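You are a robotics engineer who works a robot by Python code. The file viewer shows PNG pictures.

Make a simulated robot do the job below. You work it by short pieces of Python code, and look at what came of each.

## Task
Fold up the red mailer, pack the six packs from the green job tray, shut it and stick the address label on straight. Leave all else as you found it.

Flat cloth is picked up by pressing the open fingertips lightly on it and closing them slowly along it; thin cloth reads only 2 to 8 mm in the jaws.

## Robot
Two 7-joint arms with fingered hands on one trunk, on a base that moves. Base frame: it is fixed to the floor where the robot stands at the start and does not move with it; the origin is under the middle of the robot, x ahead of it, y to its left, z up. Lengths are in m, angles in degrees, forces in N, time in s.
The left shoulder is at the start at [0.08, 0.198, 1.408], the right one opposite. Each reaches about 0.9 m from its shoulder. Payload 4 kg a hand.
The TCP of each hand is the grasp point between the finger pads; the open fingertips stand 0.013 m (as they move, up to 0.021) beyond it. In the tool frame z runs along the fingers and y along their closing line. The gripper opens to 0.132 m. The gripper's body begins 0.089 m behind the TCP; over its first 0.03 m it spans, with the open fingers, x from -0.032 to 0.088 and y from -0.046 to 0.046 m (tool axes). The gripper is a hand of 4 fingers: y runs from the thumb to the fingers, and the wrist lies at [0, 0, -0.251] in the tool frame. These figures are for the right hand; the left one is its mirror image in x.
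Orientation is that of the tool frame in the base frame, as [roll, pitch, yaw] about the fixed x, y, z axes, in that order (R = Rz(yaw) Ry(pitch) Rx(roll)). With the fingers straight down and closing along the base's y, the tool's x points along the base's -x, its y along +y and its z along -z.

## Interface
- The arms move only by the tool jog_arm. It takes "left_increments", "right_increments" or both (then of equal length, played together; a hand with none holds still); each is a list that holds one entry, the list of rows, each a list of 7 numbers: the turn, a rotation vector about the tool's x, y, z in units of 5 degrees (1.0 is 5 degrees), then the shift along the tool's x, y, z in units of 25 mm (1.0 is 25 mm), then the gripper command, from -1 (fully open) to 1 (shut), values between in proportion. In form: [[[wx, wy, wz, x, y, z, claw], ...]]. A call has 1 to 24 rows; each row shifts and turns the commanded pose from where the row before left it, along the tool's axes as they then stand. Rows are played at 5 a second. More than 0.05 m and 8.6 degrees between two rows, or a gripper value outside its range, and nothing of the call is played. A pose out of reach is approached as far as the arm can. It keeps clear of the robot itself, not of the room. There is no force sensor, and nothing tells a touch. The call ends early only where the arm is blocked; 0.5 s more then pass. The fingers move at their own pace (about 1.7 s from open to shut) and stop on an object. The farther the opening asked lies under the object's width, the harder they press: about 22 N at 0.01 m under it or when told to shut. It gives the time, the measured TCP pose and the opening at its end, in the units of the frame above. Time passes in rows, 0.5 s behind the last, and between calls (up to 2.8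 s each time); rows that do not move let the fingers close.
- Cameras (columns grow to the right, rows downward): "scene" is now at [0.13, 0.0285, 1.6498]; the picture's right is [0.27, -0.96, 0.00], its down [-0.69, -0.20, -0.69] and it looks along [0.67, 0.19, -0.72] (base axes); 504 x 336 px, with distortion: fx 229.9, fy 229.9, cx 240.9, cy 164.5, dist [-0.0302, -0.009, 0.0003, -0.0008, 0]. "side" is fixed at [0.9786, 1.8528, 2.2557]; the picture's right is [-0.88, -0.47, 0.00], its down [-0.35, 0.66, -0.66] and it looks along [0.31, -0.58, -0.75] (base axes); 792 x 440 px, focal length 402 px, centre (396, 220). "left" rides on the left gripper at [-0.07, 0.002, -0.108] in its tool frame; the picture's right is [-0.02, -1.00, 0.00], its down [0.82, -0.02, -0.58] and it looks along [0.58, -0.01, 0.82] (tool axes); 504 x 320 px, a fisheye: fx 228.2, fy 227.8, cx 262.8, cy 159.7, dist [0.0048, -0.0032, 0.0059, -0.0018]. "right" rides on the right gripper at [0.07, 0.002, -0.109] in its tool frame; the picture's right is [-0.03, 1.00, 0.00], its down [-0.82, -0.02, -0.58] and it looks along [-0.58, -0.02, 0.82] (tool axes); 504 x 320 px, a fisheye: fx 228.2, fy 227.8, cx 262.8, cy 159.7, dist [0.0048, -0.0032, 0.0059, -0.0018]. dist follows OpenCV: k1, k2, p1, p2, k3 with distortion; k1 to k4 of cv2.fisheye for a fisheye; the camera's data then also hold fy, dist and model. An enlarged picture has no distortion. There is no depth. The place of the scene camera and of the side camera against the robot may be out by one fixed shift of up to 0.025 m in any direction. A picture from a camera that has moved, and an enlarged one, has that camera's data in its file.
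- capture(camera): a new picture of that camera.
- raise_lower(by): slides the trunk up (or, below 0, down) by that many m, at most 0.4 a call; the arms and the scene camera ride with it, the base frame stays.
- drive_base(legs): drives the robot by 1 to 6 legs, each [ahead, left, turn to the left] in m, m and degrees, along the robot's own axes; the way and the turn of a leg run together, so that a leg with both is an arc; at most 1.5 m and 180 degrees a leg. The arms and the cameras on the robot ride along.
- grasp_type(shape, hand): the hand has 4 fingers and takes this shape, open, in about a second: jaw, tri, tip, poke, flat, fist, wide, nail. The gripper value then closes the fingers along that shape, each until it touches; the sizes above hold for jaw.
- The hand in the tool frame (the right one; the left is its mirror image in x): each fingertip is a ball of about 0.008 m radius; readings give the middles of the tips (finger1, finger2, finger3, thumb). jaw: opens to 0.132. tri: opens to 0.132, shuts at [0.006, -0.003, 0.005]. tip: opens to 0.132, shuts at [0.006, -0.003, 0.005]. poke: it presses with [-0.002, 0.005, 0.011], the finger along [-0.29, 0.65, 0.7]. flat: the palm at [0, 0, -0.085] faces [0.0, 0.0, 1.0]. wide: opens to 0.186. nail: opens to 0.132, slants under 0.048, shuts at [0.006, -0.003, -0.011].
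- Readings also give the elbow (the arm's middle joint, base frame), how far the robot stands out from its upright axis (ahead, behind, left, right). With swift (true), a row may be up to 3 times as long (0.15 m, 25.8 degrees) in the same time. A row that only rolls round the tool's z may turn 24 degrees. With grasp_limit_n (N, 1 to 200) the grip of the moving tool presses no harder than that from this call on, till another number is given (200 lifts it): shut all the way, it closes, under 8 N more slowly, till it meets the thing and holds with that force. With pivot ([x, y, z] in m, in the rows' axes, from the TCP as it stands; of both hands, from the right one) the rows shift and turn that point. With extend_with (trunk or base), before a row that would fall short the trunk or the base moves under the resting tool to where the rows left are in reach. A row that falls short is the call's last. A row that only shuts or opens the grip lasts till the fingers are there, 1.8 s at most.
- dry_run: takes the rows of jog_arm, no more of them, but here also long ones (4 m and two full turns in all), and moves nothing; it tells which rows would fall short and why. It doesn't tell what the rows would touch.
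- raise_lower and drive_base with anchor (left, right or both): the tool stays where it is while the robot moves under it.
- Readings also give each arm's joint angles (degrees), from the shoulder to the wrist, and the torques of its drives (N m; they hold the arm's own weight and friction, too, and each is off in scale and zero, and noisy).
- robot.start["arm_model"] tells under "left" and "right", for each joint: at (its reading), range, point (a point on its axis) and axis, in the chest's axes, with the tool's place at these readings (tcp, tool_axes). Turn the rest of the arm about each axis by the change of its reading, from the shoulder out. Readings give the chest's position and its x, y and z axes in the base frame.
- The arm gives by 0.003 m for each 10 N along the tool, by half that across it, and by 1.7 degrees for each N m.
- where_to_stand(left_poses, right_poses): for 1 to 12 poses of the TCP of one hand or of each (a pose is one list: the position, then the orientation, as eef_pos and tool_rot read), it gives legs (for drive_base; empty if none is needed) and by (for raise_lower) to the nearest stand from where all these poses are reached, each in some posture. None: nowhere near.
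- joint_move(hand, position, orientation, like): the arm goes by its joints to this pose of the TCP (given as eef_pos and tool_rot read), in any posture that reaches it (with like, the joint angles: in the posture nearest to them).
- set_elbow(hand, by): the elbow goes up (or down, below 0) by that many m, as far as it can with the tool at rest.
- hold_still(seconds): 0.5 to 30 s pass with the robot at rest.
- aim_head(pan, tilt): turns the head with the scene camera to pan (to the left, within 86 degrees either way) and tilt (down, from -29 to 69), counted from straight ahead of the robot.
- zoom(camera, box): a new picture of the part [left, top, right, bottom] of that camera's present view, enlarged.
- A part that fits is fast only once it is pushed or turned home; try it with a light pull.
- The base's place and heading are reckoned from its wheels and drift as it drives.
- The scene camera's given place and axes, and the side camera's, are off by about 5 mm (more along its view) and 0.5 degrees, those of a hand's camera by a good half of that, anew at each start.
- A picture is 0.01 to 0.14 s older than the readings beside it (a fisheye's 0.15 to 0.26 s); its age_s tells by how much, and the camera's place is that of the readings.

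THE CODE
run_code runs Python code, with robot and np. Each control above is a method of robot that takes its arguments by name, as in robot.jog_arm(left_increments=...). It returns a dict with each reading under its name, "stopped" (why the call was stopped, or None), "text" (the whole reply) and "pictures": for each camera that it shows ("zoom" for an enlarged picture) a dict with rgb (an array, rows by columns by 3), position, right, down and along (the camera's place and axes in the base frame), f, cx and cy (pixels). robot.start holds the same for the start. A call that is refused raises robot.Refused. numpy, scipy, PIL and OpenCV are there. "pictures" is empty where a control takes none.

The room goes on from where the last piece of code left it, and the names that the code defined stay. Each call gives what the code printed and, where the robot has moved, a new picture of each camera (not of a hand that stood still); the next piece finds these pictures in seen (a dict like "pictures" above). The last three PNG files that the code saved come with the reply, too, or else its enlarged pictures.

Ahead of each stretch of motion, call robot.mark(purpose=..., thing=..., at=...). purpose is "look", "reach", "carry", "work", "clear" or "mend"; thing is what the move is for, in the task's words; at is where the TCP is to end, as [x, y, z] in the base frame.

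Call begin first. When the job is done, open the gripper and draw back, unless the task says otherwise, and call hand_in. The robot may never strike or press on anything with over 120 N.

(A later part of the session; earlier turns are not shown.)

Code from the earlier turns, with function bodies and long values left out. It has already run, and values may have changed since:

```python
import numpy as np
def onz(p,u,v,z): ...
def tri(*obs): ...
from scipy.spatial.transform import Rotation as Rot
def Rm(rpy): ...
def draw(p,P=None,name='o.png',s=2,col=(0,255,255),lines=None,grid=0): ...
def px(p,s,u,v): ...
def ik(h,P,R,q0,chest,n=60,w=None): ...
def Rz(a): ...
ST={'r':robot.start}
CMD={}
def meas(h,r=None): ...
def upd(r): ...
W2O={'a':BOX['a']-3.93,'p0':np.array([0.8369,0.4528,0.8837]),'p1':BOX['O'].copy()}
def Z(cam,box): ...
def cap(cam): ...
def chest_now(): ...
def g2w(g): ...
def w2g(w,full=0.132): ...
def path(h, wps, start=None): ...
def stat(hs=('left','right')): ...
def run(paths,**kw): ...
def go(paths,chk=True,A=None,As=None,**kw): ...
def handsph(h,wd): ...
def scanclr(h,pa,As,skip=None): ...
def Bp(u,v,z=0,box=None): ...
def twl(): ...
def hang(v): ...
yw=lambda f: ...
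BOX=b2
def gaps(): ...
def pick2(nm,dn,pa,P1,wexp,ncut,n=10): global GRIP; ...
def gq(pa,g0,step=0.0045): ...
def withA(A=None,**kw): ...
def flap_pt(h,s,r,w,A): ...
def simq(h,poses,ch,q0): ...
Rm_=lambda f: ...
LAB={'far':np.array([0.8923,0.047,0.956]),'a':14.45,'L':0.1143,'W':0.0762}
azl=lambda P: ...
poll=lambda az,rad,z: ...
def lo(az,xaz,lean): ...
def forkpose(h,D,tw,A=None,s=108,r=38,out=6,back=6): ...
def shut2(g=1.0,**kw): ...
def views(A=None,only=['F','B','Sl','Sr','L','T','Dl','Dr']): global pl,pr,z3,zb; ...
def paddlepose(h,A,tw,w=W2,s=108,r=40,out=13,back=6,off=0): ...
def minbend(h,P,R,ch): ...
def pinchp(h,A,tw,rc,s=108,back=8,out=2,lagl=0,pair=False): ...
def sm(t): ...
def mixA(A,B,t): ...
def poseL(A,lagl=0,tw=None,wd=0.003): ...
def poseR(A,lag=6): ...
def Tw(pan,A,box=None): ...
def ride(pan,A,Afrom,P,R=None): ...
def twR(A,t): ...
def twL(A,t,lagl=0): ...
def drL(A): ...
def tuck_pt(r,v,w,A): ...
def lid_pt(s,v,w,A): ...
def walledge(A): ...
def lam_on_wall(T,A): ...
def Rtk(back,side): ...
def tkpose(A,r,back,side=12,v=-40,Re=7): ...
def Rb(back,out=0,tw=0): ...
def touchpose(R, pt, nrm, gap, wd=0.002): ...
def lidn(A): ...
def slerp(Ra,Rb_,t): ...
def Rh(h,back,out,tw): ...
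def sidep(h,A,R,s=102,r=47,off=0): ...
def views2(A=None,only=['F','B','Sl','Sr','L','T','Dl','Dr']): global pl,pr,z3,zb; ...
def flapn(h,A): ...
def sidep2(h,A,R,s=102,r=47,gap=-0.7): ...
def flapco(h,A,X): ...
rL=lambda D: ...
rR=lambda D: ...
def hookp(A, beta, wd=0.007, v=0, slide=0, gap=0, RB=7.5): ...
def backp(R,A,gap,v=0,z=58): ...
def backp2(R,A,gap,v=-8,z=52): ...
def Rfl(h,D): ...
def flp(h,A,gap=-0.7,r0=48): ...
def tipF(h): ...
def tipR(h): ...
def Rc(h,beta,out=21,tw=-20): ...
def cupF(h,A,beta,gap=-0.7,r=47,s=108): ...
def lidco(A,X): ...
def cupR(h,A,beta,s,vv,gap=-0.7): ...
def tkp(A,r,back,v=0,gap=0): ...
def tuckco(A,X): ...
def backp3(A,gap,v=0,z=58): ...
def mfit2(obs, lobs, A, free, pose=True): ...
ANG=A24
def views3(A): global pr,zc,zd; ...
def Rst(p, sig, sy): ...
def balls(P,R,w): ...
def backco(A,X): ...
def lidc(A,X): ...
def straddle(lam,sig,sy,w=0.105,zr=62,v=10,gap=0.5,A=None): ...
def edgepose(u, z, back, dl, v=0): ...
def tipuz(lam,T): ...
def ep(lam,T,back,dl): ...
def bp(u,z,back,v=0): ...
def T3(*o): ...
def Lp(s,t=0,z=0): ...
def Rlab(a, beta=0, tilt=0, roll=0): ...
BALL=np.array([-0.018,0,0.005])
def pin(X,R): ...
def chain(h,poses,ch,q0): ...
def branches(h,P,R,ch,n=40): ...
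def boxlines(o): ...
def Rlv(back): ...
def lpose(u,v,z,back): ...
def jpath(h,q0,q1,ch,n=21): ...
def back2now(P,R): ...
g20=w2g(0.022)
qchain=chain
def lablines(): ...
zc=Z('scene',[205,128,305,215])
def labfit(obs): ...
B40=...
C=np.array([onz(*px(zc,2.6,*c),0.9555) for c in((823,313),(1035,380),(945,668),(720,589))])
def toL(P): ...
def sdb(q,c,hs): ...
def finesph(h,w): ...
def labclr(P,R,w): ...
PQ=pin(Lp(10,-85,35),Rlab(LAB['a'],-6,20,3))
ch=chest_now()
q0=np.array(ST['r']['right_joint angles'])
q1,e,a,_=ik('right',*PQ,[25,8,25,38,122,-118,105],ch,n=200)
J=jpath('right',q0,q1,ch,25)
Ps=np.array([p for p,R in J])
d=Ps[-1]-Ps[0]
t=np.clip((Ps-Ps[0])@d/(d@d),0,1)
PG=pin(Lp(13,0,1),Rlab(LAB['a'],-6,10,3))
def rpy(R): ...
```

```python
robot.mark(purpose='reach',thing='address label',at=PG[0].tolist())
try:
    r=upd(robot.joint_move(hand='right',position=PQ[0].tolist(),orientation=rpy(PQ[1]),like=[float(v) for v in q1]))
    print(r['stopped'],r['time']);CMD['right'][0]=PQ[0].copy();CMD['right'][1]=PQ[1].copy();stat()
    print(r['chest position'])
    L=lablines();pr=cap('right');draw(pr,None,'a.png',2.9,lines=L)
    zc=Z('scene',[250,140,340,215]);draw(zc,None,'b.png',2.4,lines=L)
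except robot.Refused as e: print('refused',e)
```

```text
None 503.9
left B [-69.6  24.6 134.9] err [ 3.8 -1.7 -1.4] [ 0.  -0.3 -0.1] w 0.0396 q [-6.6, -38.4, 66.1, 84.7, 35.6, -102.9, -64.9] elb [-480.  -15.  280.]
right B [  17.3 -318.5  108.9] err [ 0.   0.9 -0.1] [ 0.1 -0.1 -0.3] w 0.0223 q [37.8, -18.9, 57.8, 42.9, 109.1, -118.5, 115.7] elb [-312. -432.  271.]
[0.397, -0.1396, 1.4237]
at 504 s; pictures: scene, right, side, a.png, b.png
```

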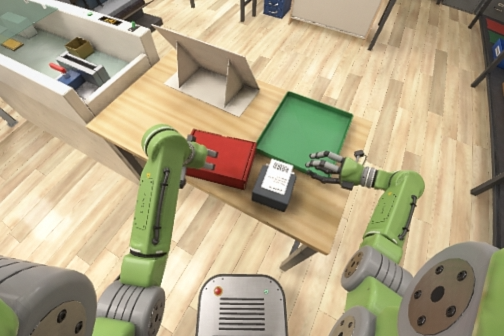

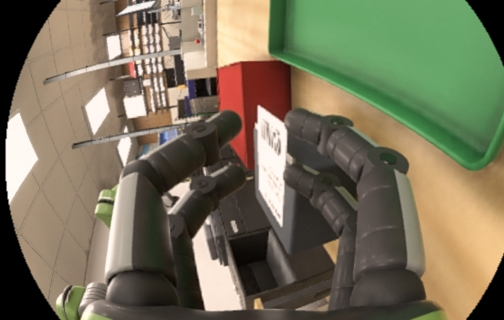

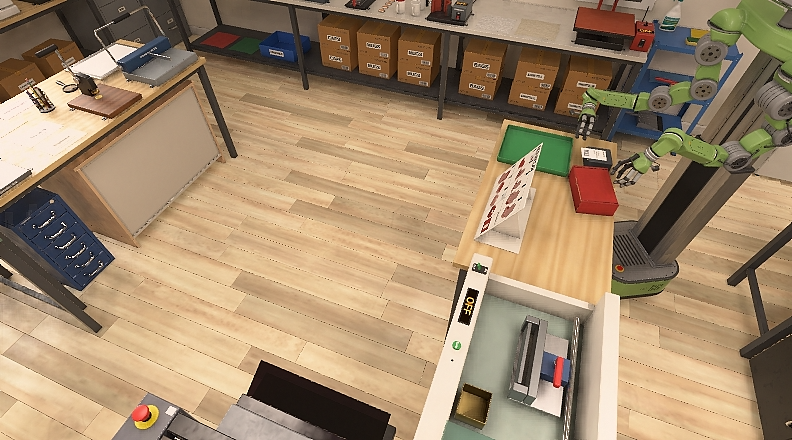

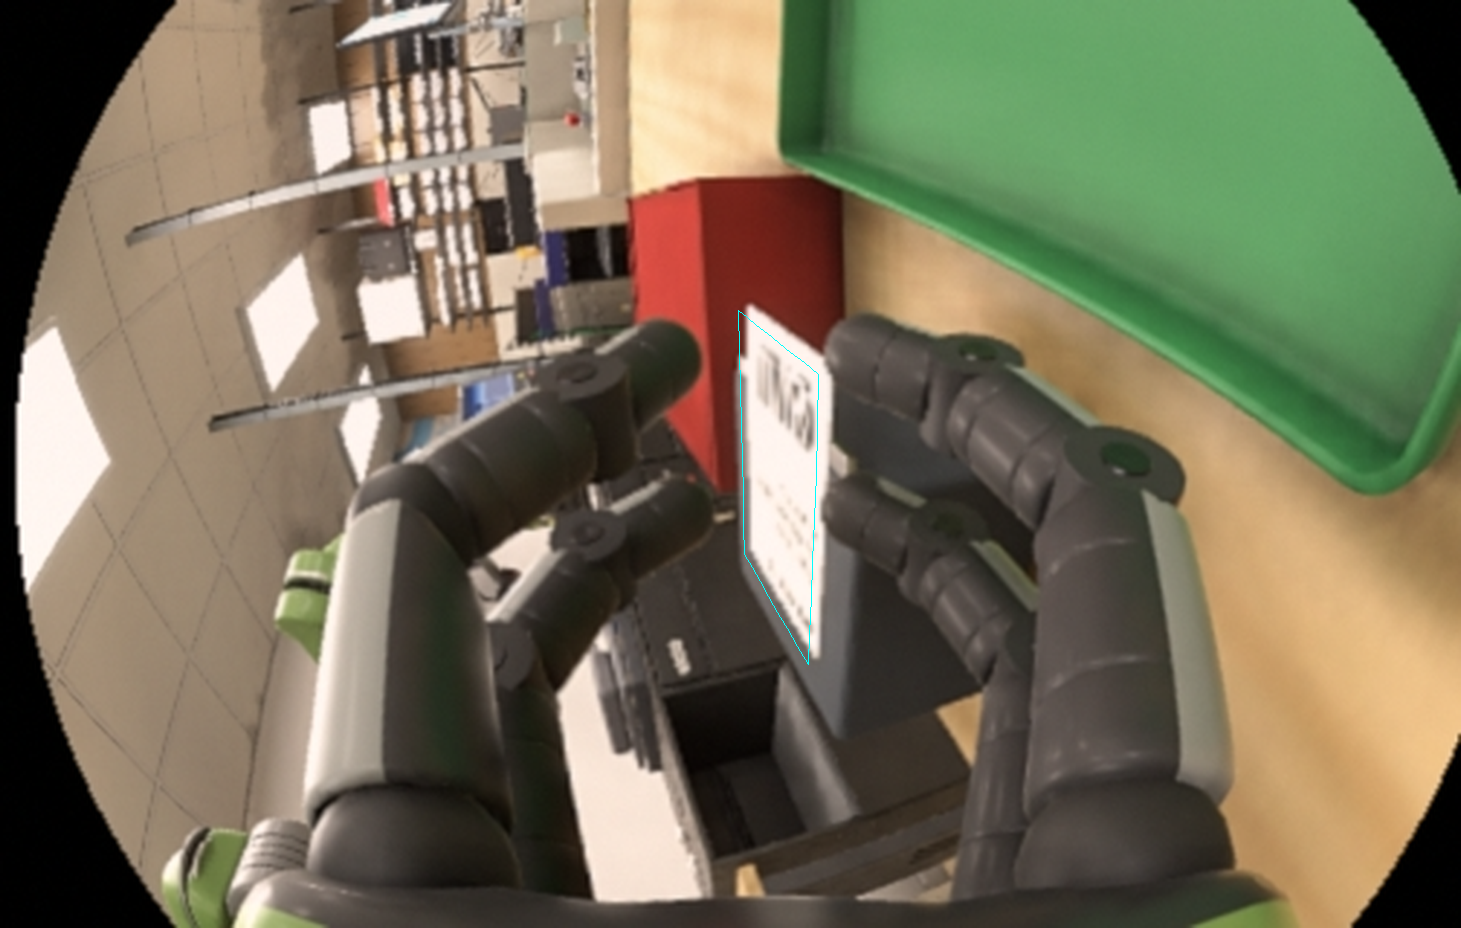

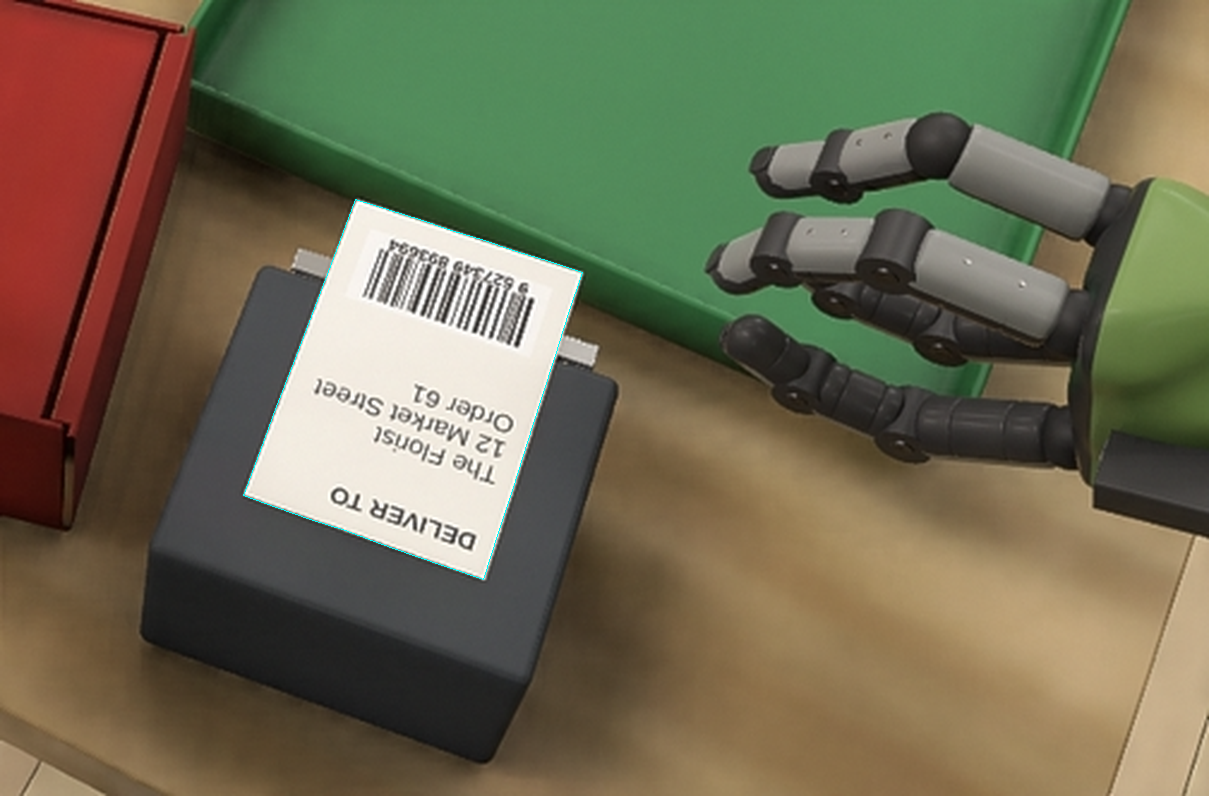

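```python
def tipsW(h):
    P,R=meas(h);return np.array([P+R@np.array(t) for t in ST['r'][h+'_fingertips']])
zr=Z('right',[200,85,330,240]);draw(zr,tipsW('right'),'a.png',1.8,lines=L);draw(zc,tipsW('right'),'b.png',2.4,lines=L)
print(ST['r']['right_fingertips'])
x=labfit([(zc,2.4,'FL',(355,199)),(zc,2.4,'FR',(583,272)),(zc,2.4,'NR',(486,580)),(zc,2.4,'NL',(244,494)),(pr,2.9,'FL',(750,305)),(pr,2.9,'NR',(818,660))])
```

```text
[[0.0185, 0.0192, 0.0052], [-0.0175, 0.0194, 0.0051], [-0.0179, -0.0191, 0.0048], [0.0179, -0.0191, 0.0042]]
[ 0.8925  0.0536  0.9516 14.933 ] [ 0.6  0.5 -0.4  0.3 -0.4 -0.4  0.5  0.4 -0.8 -0.1  0.2 -0.5]
at 504 s; pictures: a.png, b.png
```

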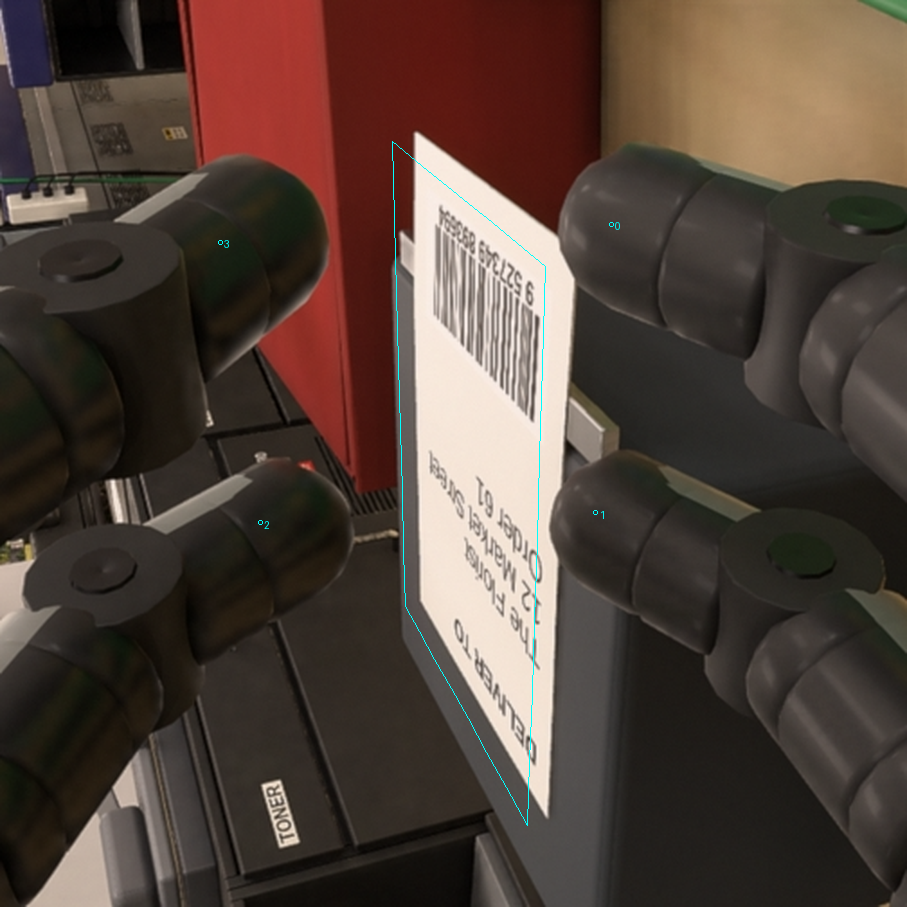

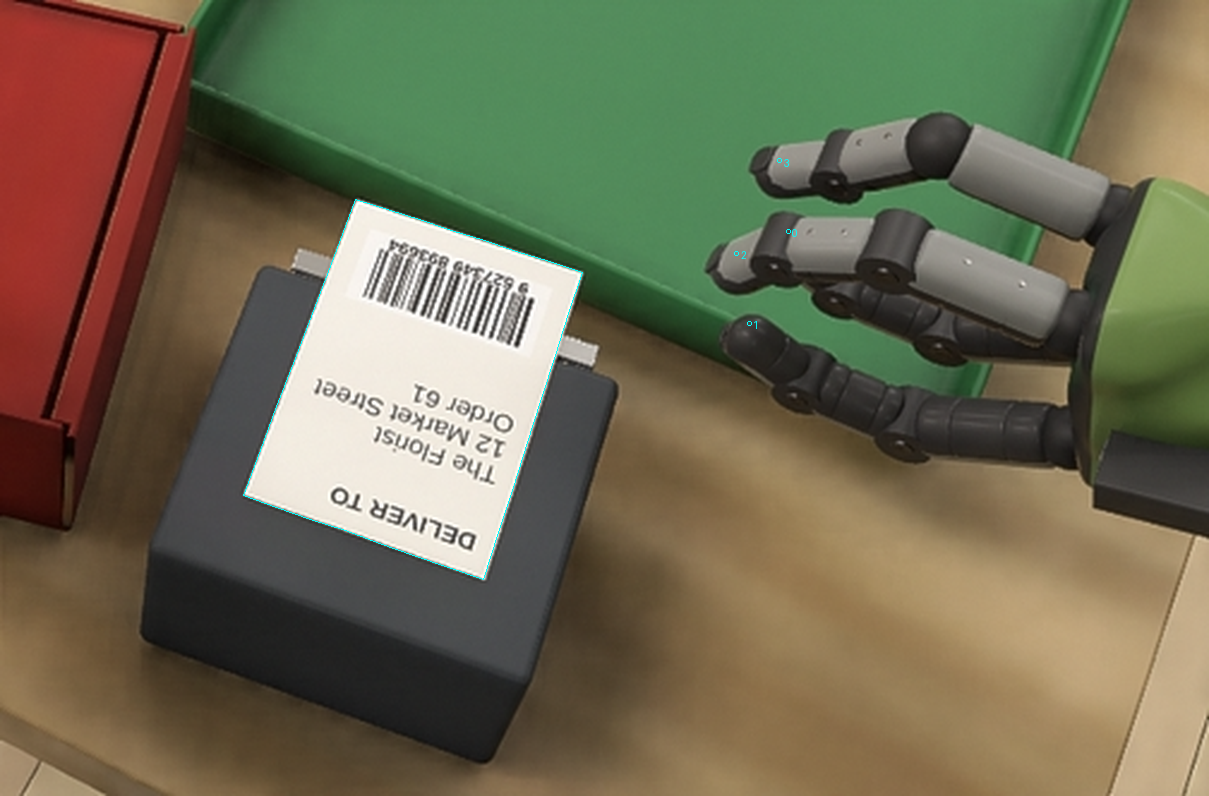

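```python
g18=w2g(0.018)
PA=pin(Lp(14,-48,1.5),Rlab(LAB['a'],-6,15,3))
pr_=path('right',[(*pin(Lp(14,-66,9),Rlab(LAB['a'],-6,17,3)),g18,4),(*PA,g18,4)])
print([labclr(p,R,g2w(g)) for p,R,g in pr_[3:]])
go({'right':pr_})
print(np.round(toL(tipsW('right')),1))
zr=Z('right',[200,85,330,240]);draw(zr,tipsW('right'),'a.png',1.8,lines=L)
zc=Z('scene',[255,148,325,206]);draw(zc,tipsW('right'),'b.png',2.4,lines=L)
zs=Z('side',[570,133,622,170]);draw(zs,tipsW('right'),'c.png',1.9,lines=L)
```

```text
[{'disp': 15.1, 'bar': 14.7, 'rim': 15.1, 'table': 43.2}, {'disp': 12.9, 'bar': 11.1, 'rim': 11.8, 'table': 39.9}, {'disp': 11.8, 'bar': 8.5, 'rim': 9.0, 'table': 36.9}, {'disp': 11.2, 'bar': 7.0, 'rim': 7.0, 'table': 34.7}, {'disp': 10.9, 'bar': 6.4, 'rim': 6.0, 'table': 33.6}]
8 rows; right/tip/label 4@7, right/fing/tray 7@7 {'right': array([  33.,  -14.,   49.,   39.,  110., -111.,  106.])}
right B [  16.5 -279.5   75. ] err [-0.7  2.8 -0.1] [0.  0.1 0. ] w 0.0168 q [33.3, -14.7, 49.5, 38.9, 110.4, -111.1, 105.6] elb [-305. -425.  260.]
[[-21.2 -52.3 -12.9]
 [ 14.9 -49.7 -15.7]
 [ 15.5 -41.2  17.7]
 [-20.3 -43.3  19.6]]
at 506 s; pictures: scene, right, side, a.png, b.png, c.png
```

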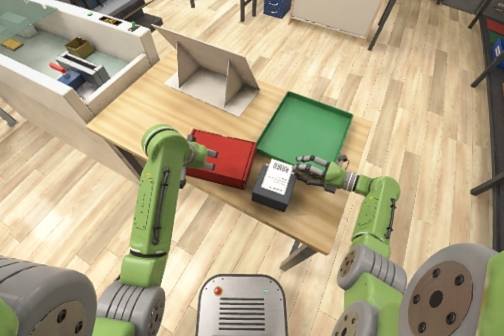

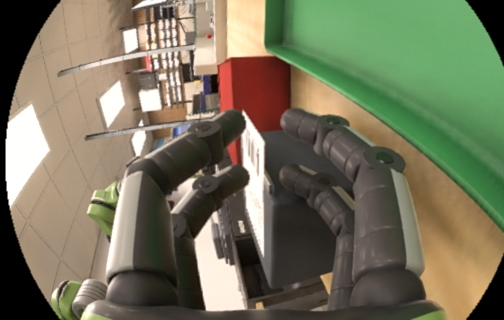

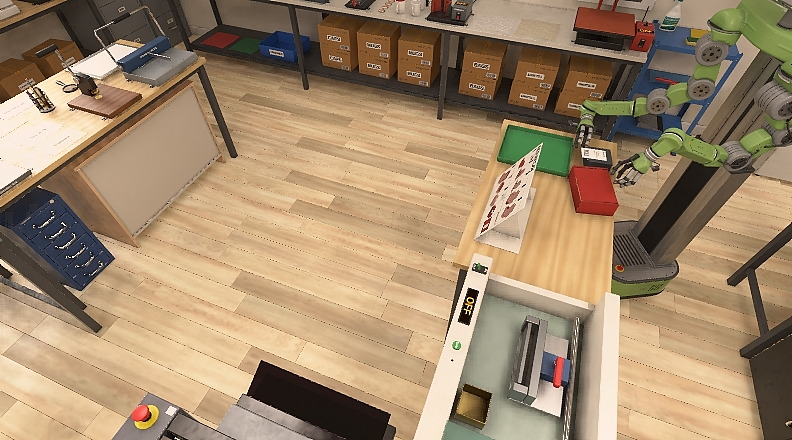

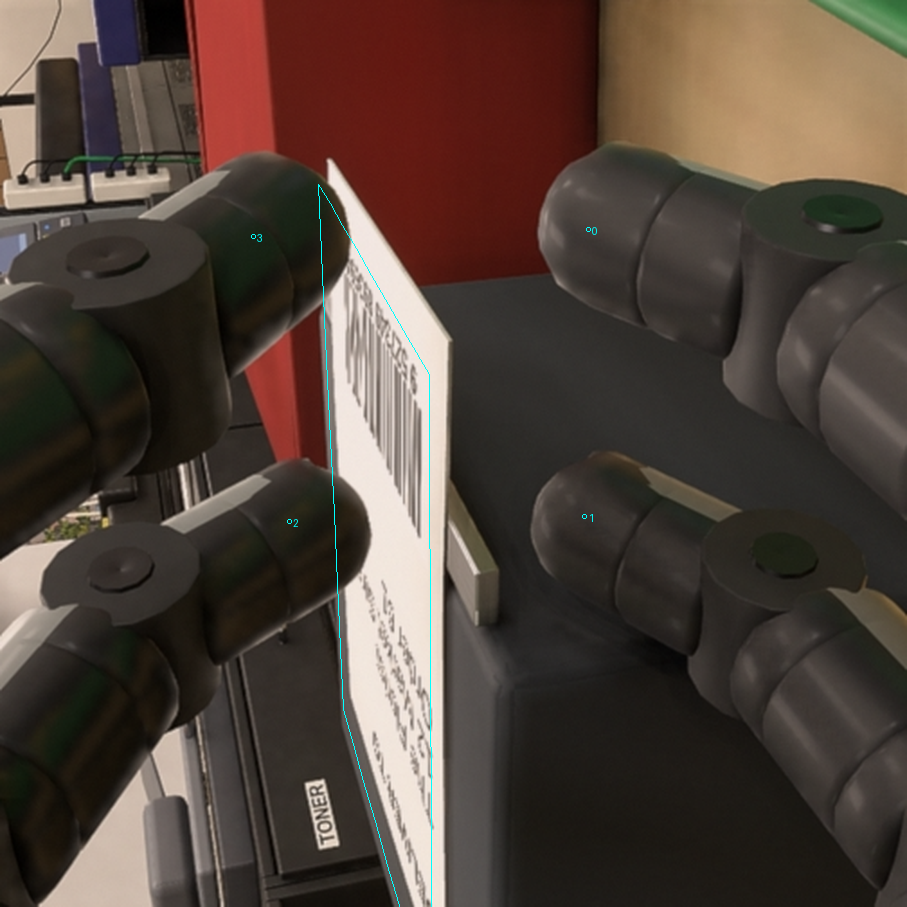

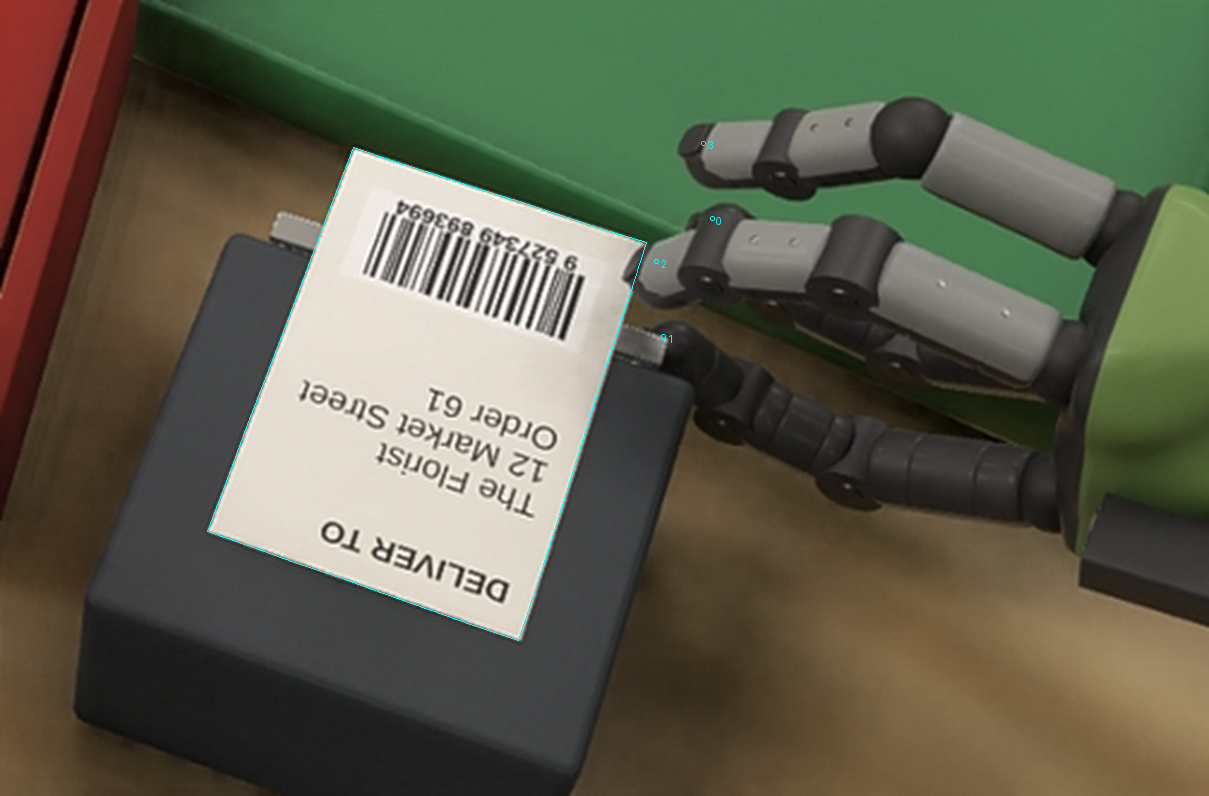

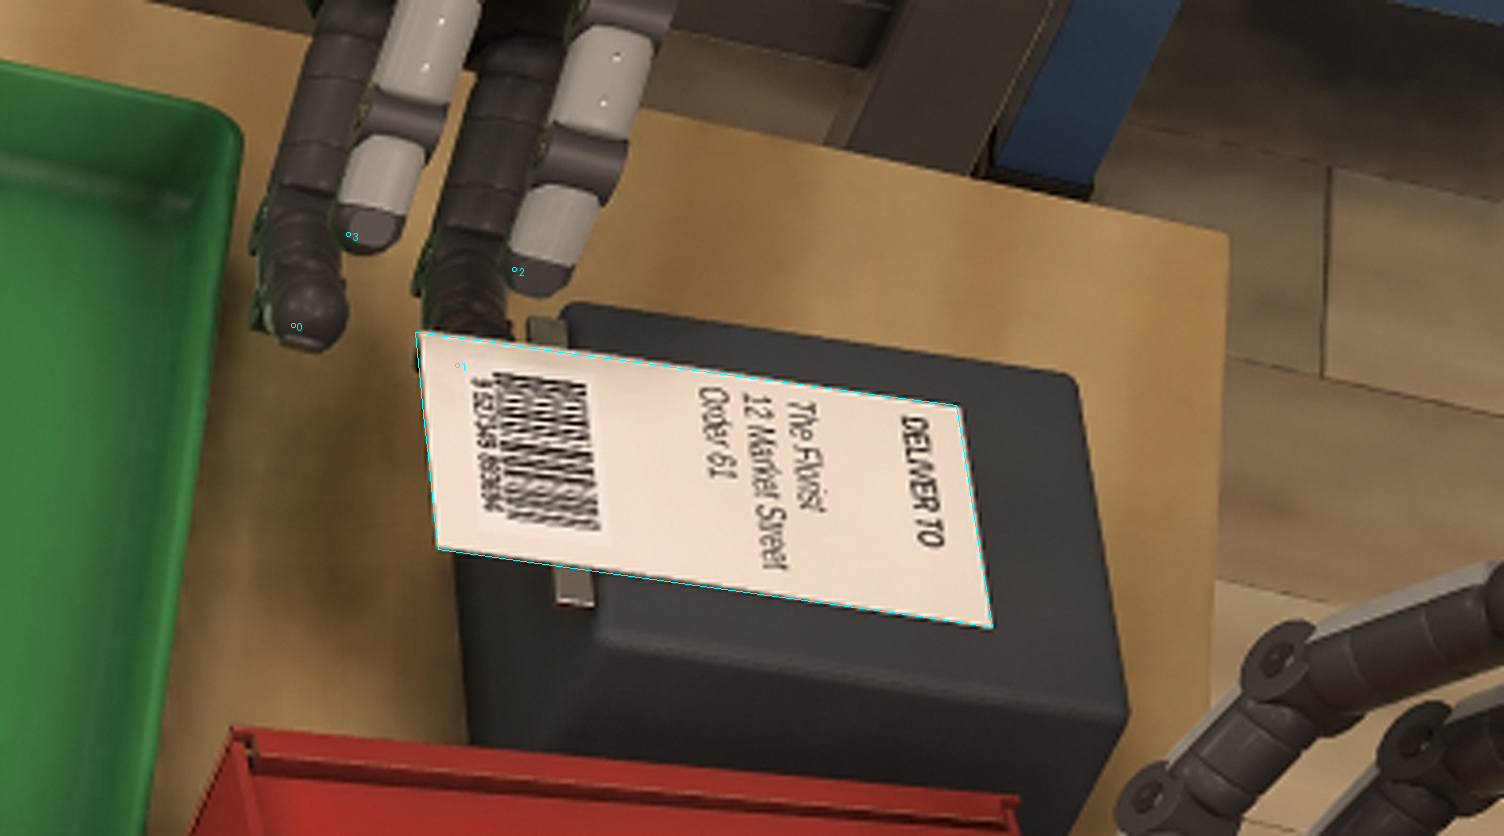

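```python
LAB['far']=Lp(-3.7,2.5,0);W2O['p1']=W2O['p1']+Rz(LAB['a'])@[0.0037,0.0025,0];L=lablines()
e_=meas('right')[0]-CMD['right'][0];e_[2]=0
def pg(s,t,z,be,ti,ro):
    P,R=pin(Lp(s,t,z),Rlab(LAB['a'],be,ti,ro));return P-e_,R
pr_=path('right',[(*pg(13.5,-28,1.5,-6,13,3),g18,3),(*pg(12.5,0,1.5,-6,9.5,3),g18,5)])
print([labclr(p+e_,R,g2w(g)) for p,R,g in pr_[1::2]])
go({'right':pr_})
print(np.round(toL(tipsW('right')),1))
def views4():
    global zr,zc,zs
    zr=Z('right',[200,85,330,240]);draw(zr,tipsW('right'),'a.png',1.8,lines=L)
    zc=Z('scene',[250,140,325,206]);draw(zc,tipsW('right'),'b.png',2.2,lines=L)
    zs=Z('side',[565,130,622,170]);draw(zs,tipsW('right'),'c.png',1.9,lines=L)
views4()
```

```text
[{'disp': 7.7, 'bar': 5.6, 'rim': 5.7, 'table': 32.2}, {'disp': 9.3, 'bar': 7.7, 'rim': 4.0, 'table': 30.9}, {'disp': 8.6, 'bar': 8.4, 'rim': 3.2, 'table': 29.5}, {'disp': 6.5, 'bar': 7.7, 'rim': 3.5, 'table': 28.1}]
8 rows; right/tip/label 2@0, right/fing/label 2@7, right/fing/tray 5@5, right/body/tray 19@7 {'right': array([  26.,  -10.,   44.,   36.,  114., -104.,  100.])}
right B [  30.7 -234.7   75.1] err [2.1 0.9 0.5] [-0.2  0.1 -0. ] w 0.0168 q [26.6, -10.5, 44.4, 35.9, 114.1, -104.1, 99.8] elb [-293. -422.  254.]
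[[-26.9  -7.1 -12.6]
 [  9.1  -4.5 -15.5]
 [ 10.1   0.9  18.6]
 [-25.6  -1.2  20.6]]
at 508 s; pictures: scene, right, side, a.png, b.png, c.png
```

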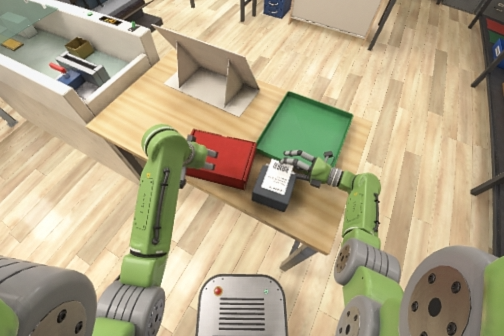

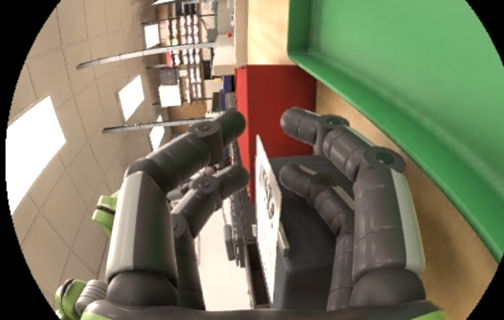

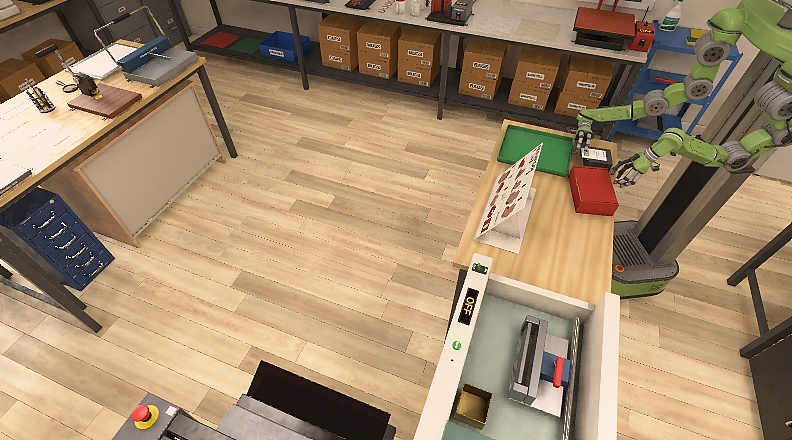

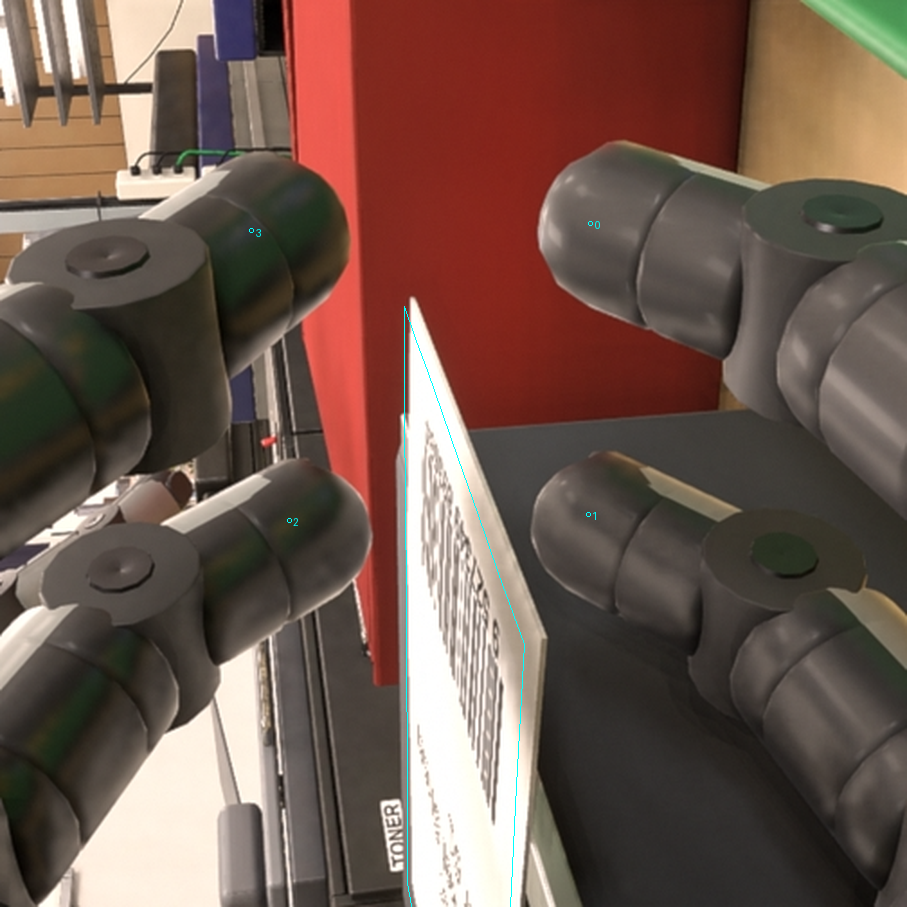

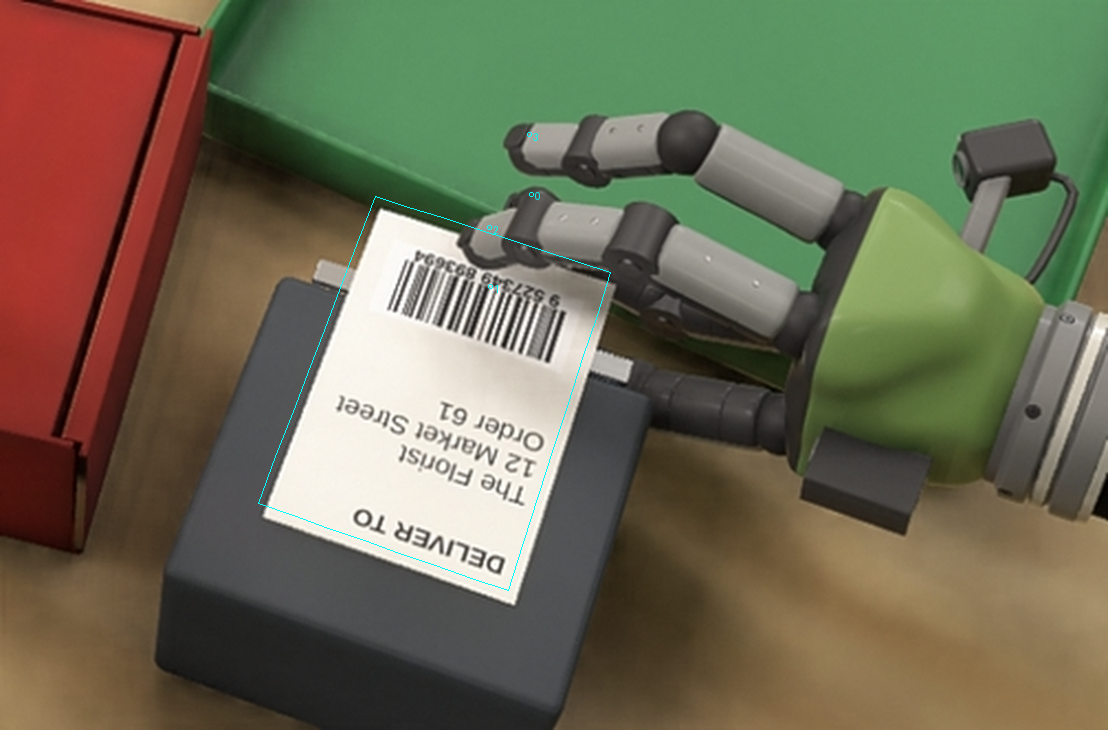

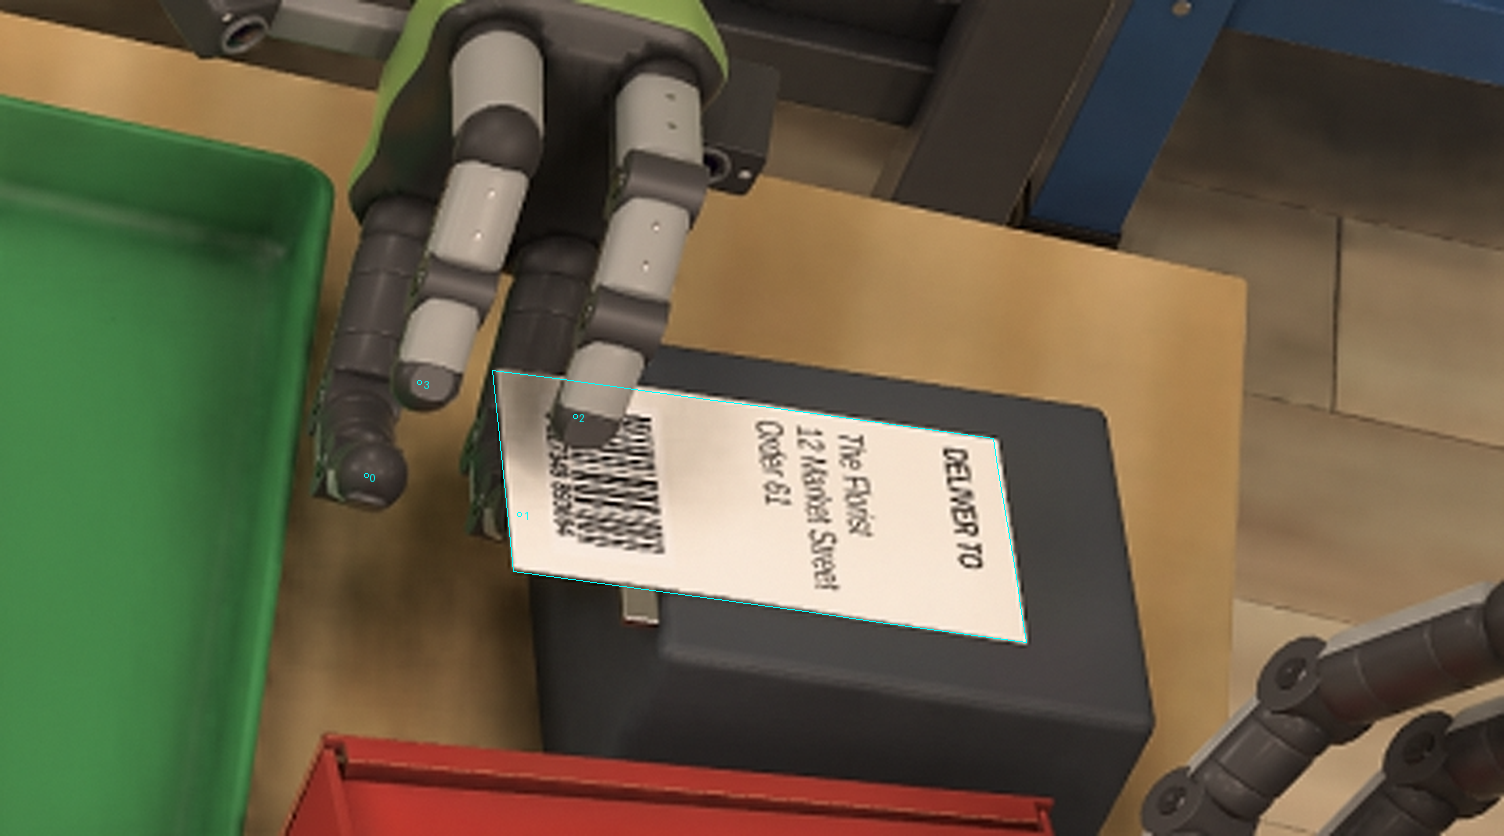

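```python
P0,R0,g0=CMD['right'];P1=P0+Rz(LAB['a'])@[-0.003,0.0015,0]
pr_=path('right',[(P1,R0,w2g(0.006),2),(P1,R0,1.0,2),(P1,R0,1.0,2)])
run({'right':pr_})
print(np.round(toL(tipsW('right')),1),ST['r']['right_fingertips'])
views4()
```

```text
right B [  26.4 -233.5   73.4] err [ 0.5  0.4 -1.2] [-0.2  0.1 -0. ] w 0.0068 q [26.5, -11.4, 44.8, 36.5, 114.1, -103.9, 99.9] elb [-298. -419.  255.]
[[-22.3  -8.   -2.3]
 [ 13.7  -4.1  -5.3]
 [ 14.7  -2.8   5.5]
 [-20.7  -5.4   8.1]] [[0.0186, 0.0049, 0.0024], [-0.0177, 0.0061, 0.0027], [-0.0183, -0.0048, 0.0021], [0.0173, -0.0058, 0.0031]]
at 519 s; pictures: scene, right, side, a.png, b.png, c.png
```

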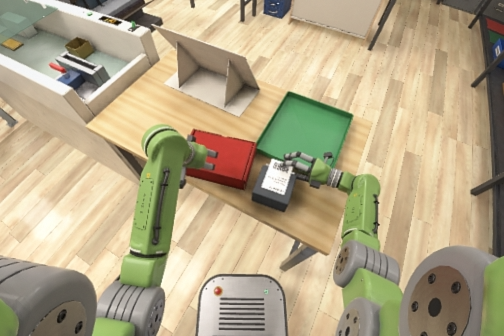

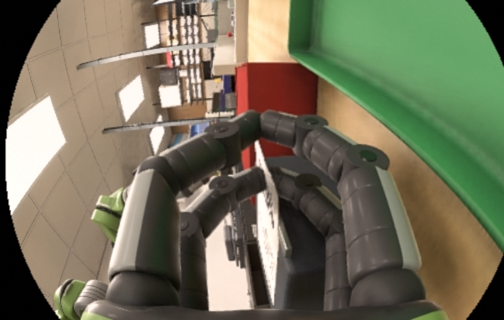

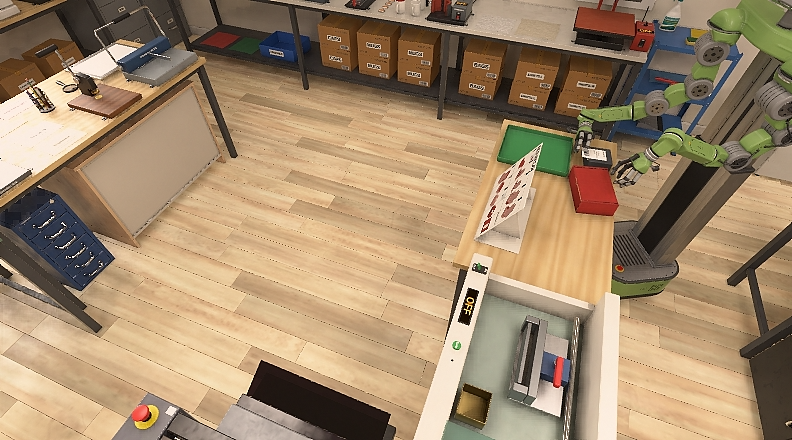

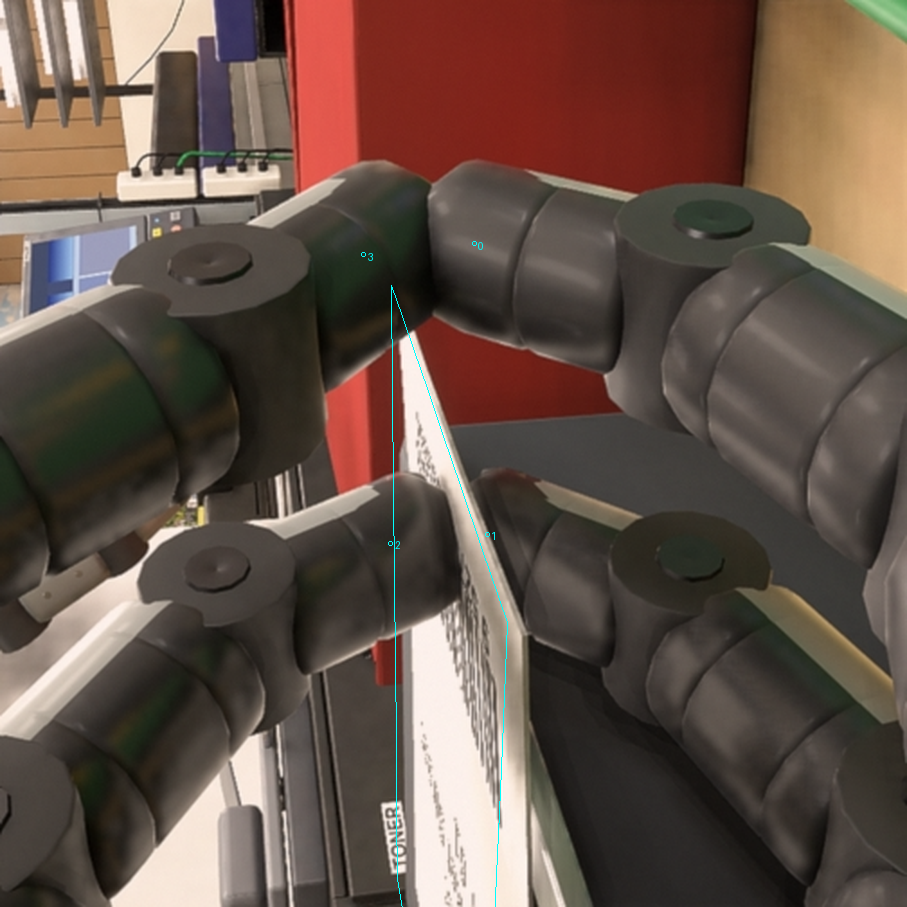

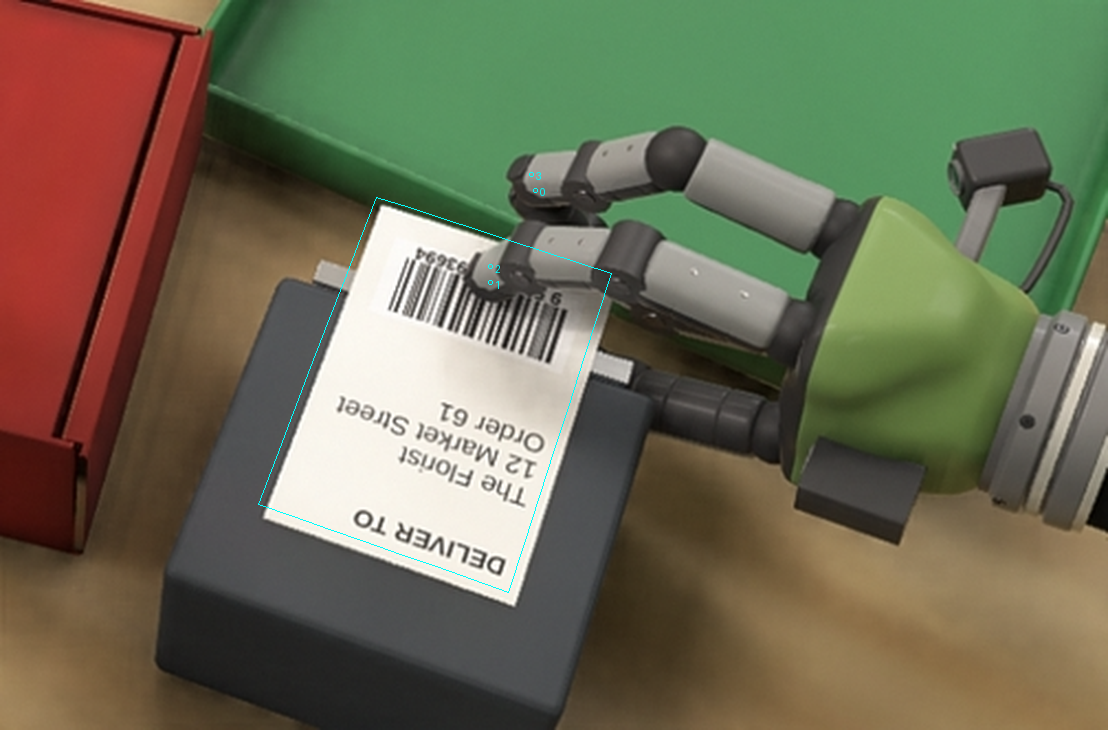

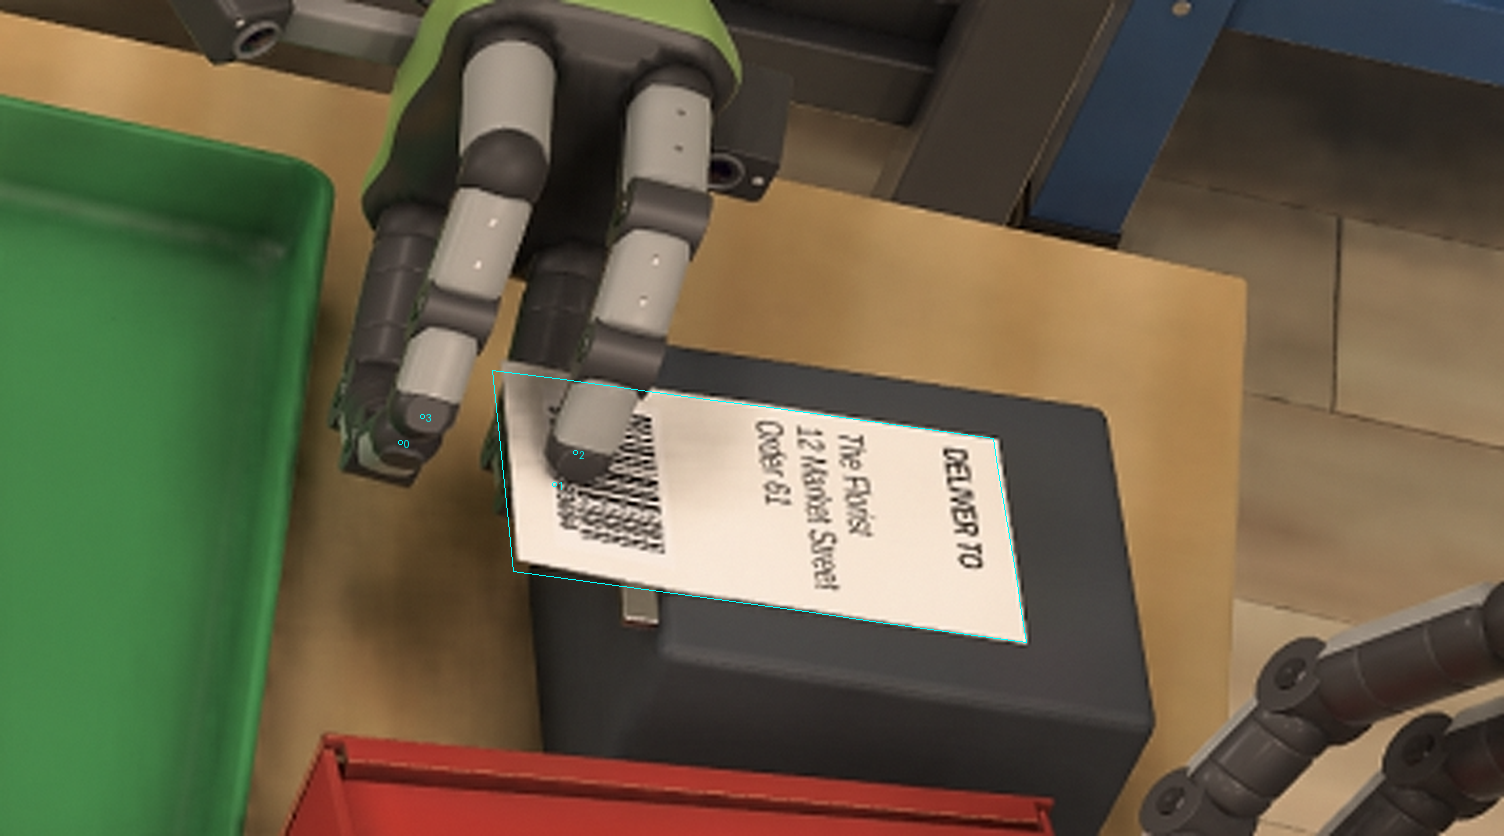

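```python
e_=meas('right')[0]-CMD['right'][0];print(np.round(toL(CMD['right'][0]+e_+CMD['right'][1]@BALL),1))
pr_=path('right',[(*pg(11,-1,13,-6,9,9),1.0,3),(*pg(5,-1,28,-6,7,16),1.0,3),(*pg(-4,-1,42,-6,6,20),1.0,3)])
for p,R,g in pr_:print(labclr(p+e_,R,0.0))
```

```text
[13.9 -0.8  0.3]
{'disp': 6.3, 'bar': 1.3, 'rim': 12.7, 'table': 37.6}
{'disp': 8.2, 'bar': 1.4, 'rim': 17.0, 'table': 41.6}
{'disp': 10.4, 'bar': 2.5, 'rim': 21.9, 'table': 45.8}
{'disp': 13.2, 'bar': 4.5, 'rim': 27.2, 'table': 50.1}
{'disp': 16.6, 'bar': 7.5, 'rim': 33.1, 'table': 54.7}
{'disp': 20.2, 'bar': 11.1, 'rim': 39.0, 'table': 59.1}
{'disp': 23.9, 'bar': 14.9, 'rim': 41.9, 'table': 63.8}
{'disp': 28.4, 'bar': 19.5, 'rim': 44.0, 'table': 68.2}
{'disp': 33.5, 'bar': 24.8, 'rim': 46.2, 'table': 72.5}
at 519 s; pictures: none, as the robot has not moved
```

```python
pr_=path('right',[(*pg(9,-1,12,-6,9,10),1.0,4),(*pg(4,-1,27,-6,7,16),1.0,4),(*pg(-3,-1,40,-6,6,20),1.0,3)])
robot.mark(purpose='work',thing='address label',at=pr_[-1][0].tolist())
go({'right':pr_},chk=False)
print(np.round(toL(tipsW('right')),1),ST['r']['right_fingertips'])
views4()
```

```text
right B [  41.4 -236.4  119.8] err [-0.1 -0.7  0.7] [-0.1  0.1 -0.2] w 0.0068 q [26.8, -11.7, 45.0, 40.9, 120.3, -105.6, 87.7] elb [-297. -419.  258.]
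[[-38.   -9.1  49.9]
 [ -3.7  -5.7  37.9]
 [ -0.2  -4.4  46.6]
 [-33.3  -7.1  59.5]] [[0.0186, 0.0049, 0.0024], [-0.0179, 0.0046, 0.0019], [-0.0183, -0.0048, 0.0021], [0.0173, -0.0058, 0.0031]]
at 527 s; pictures: scene, right, side, a.png, b.png, c.png
```

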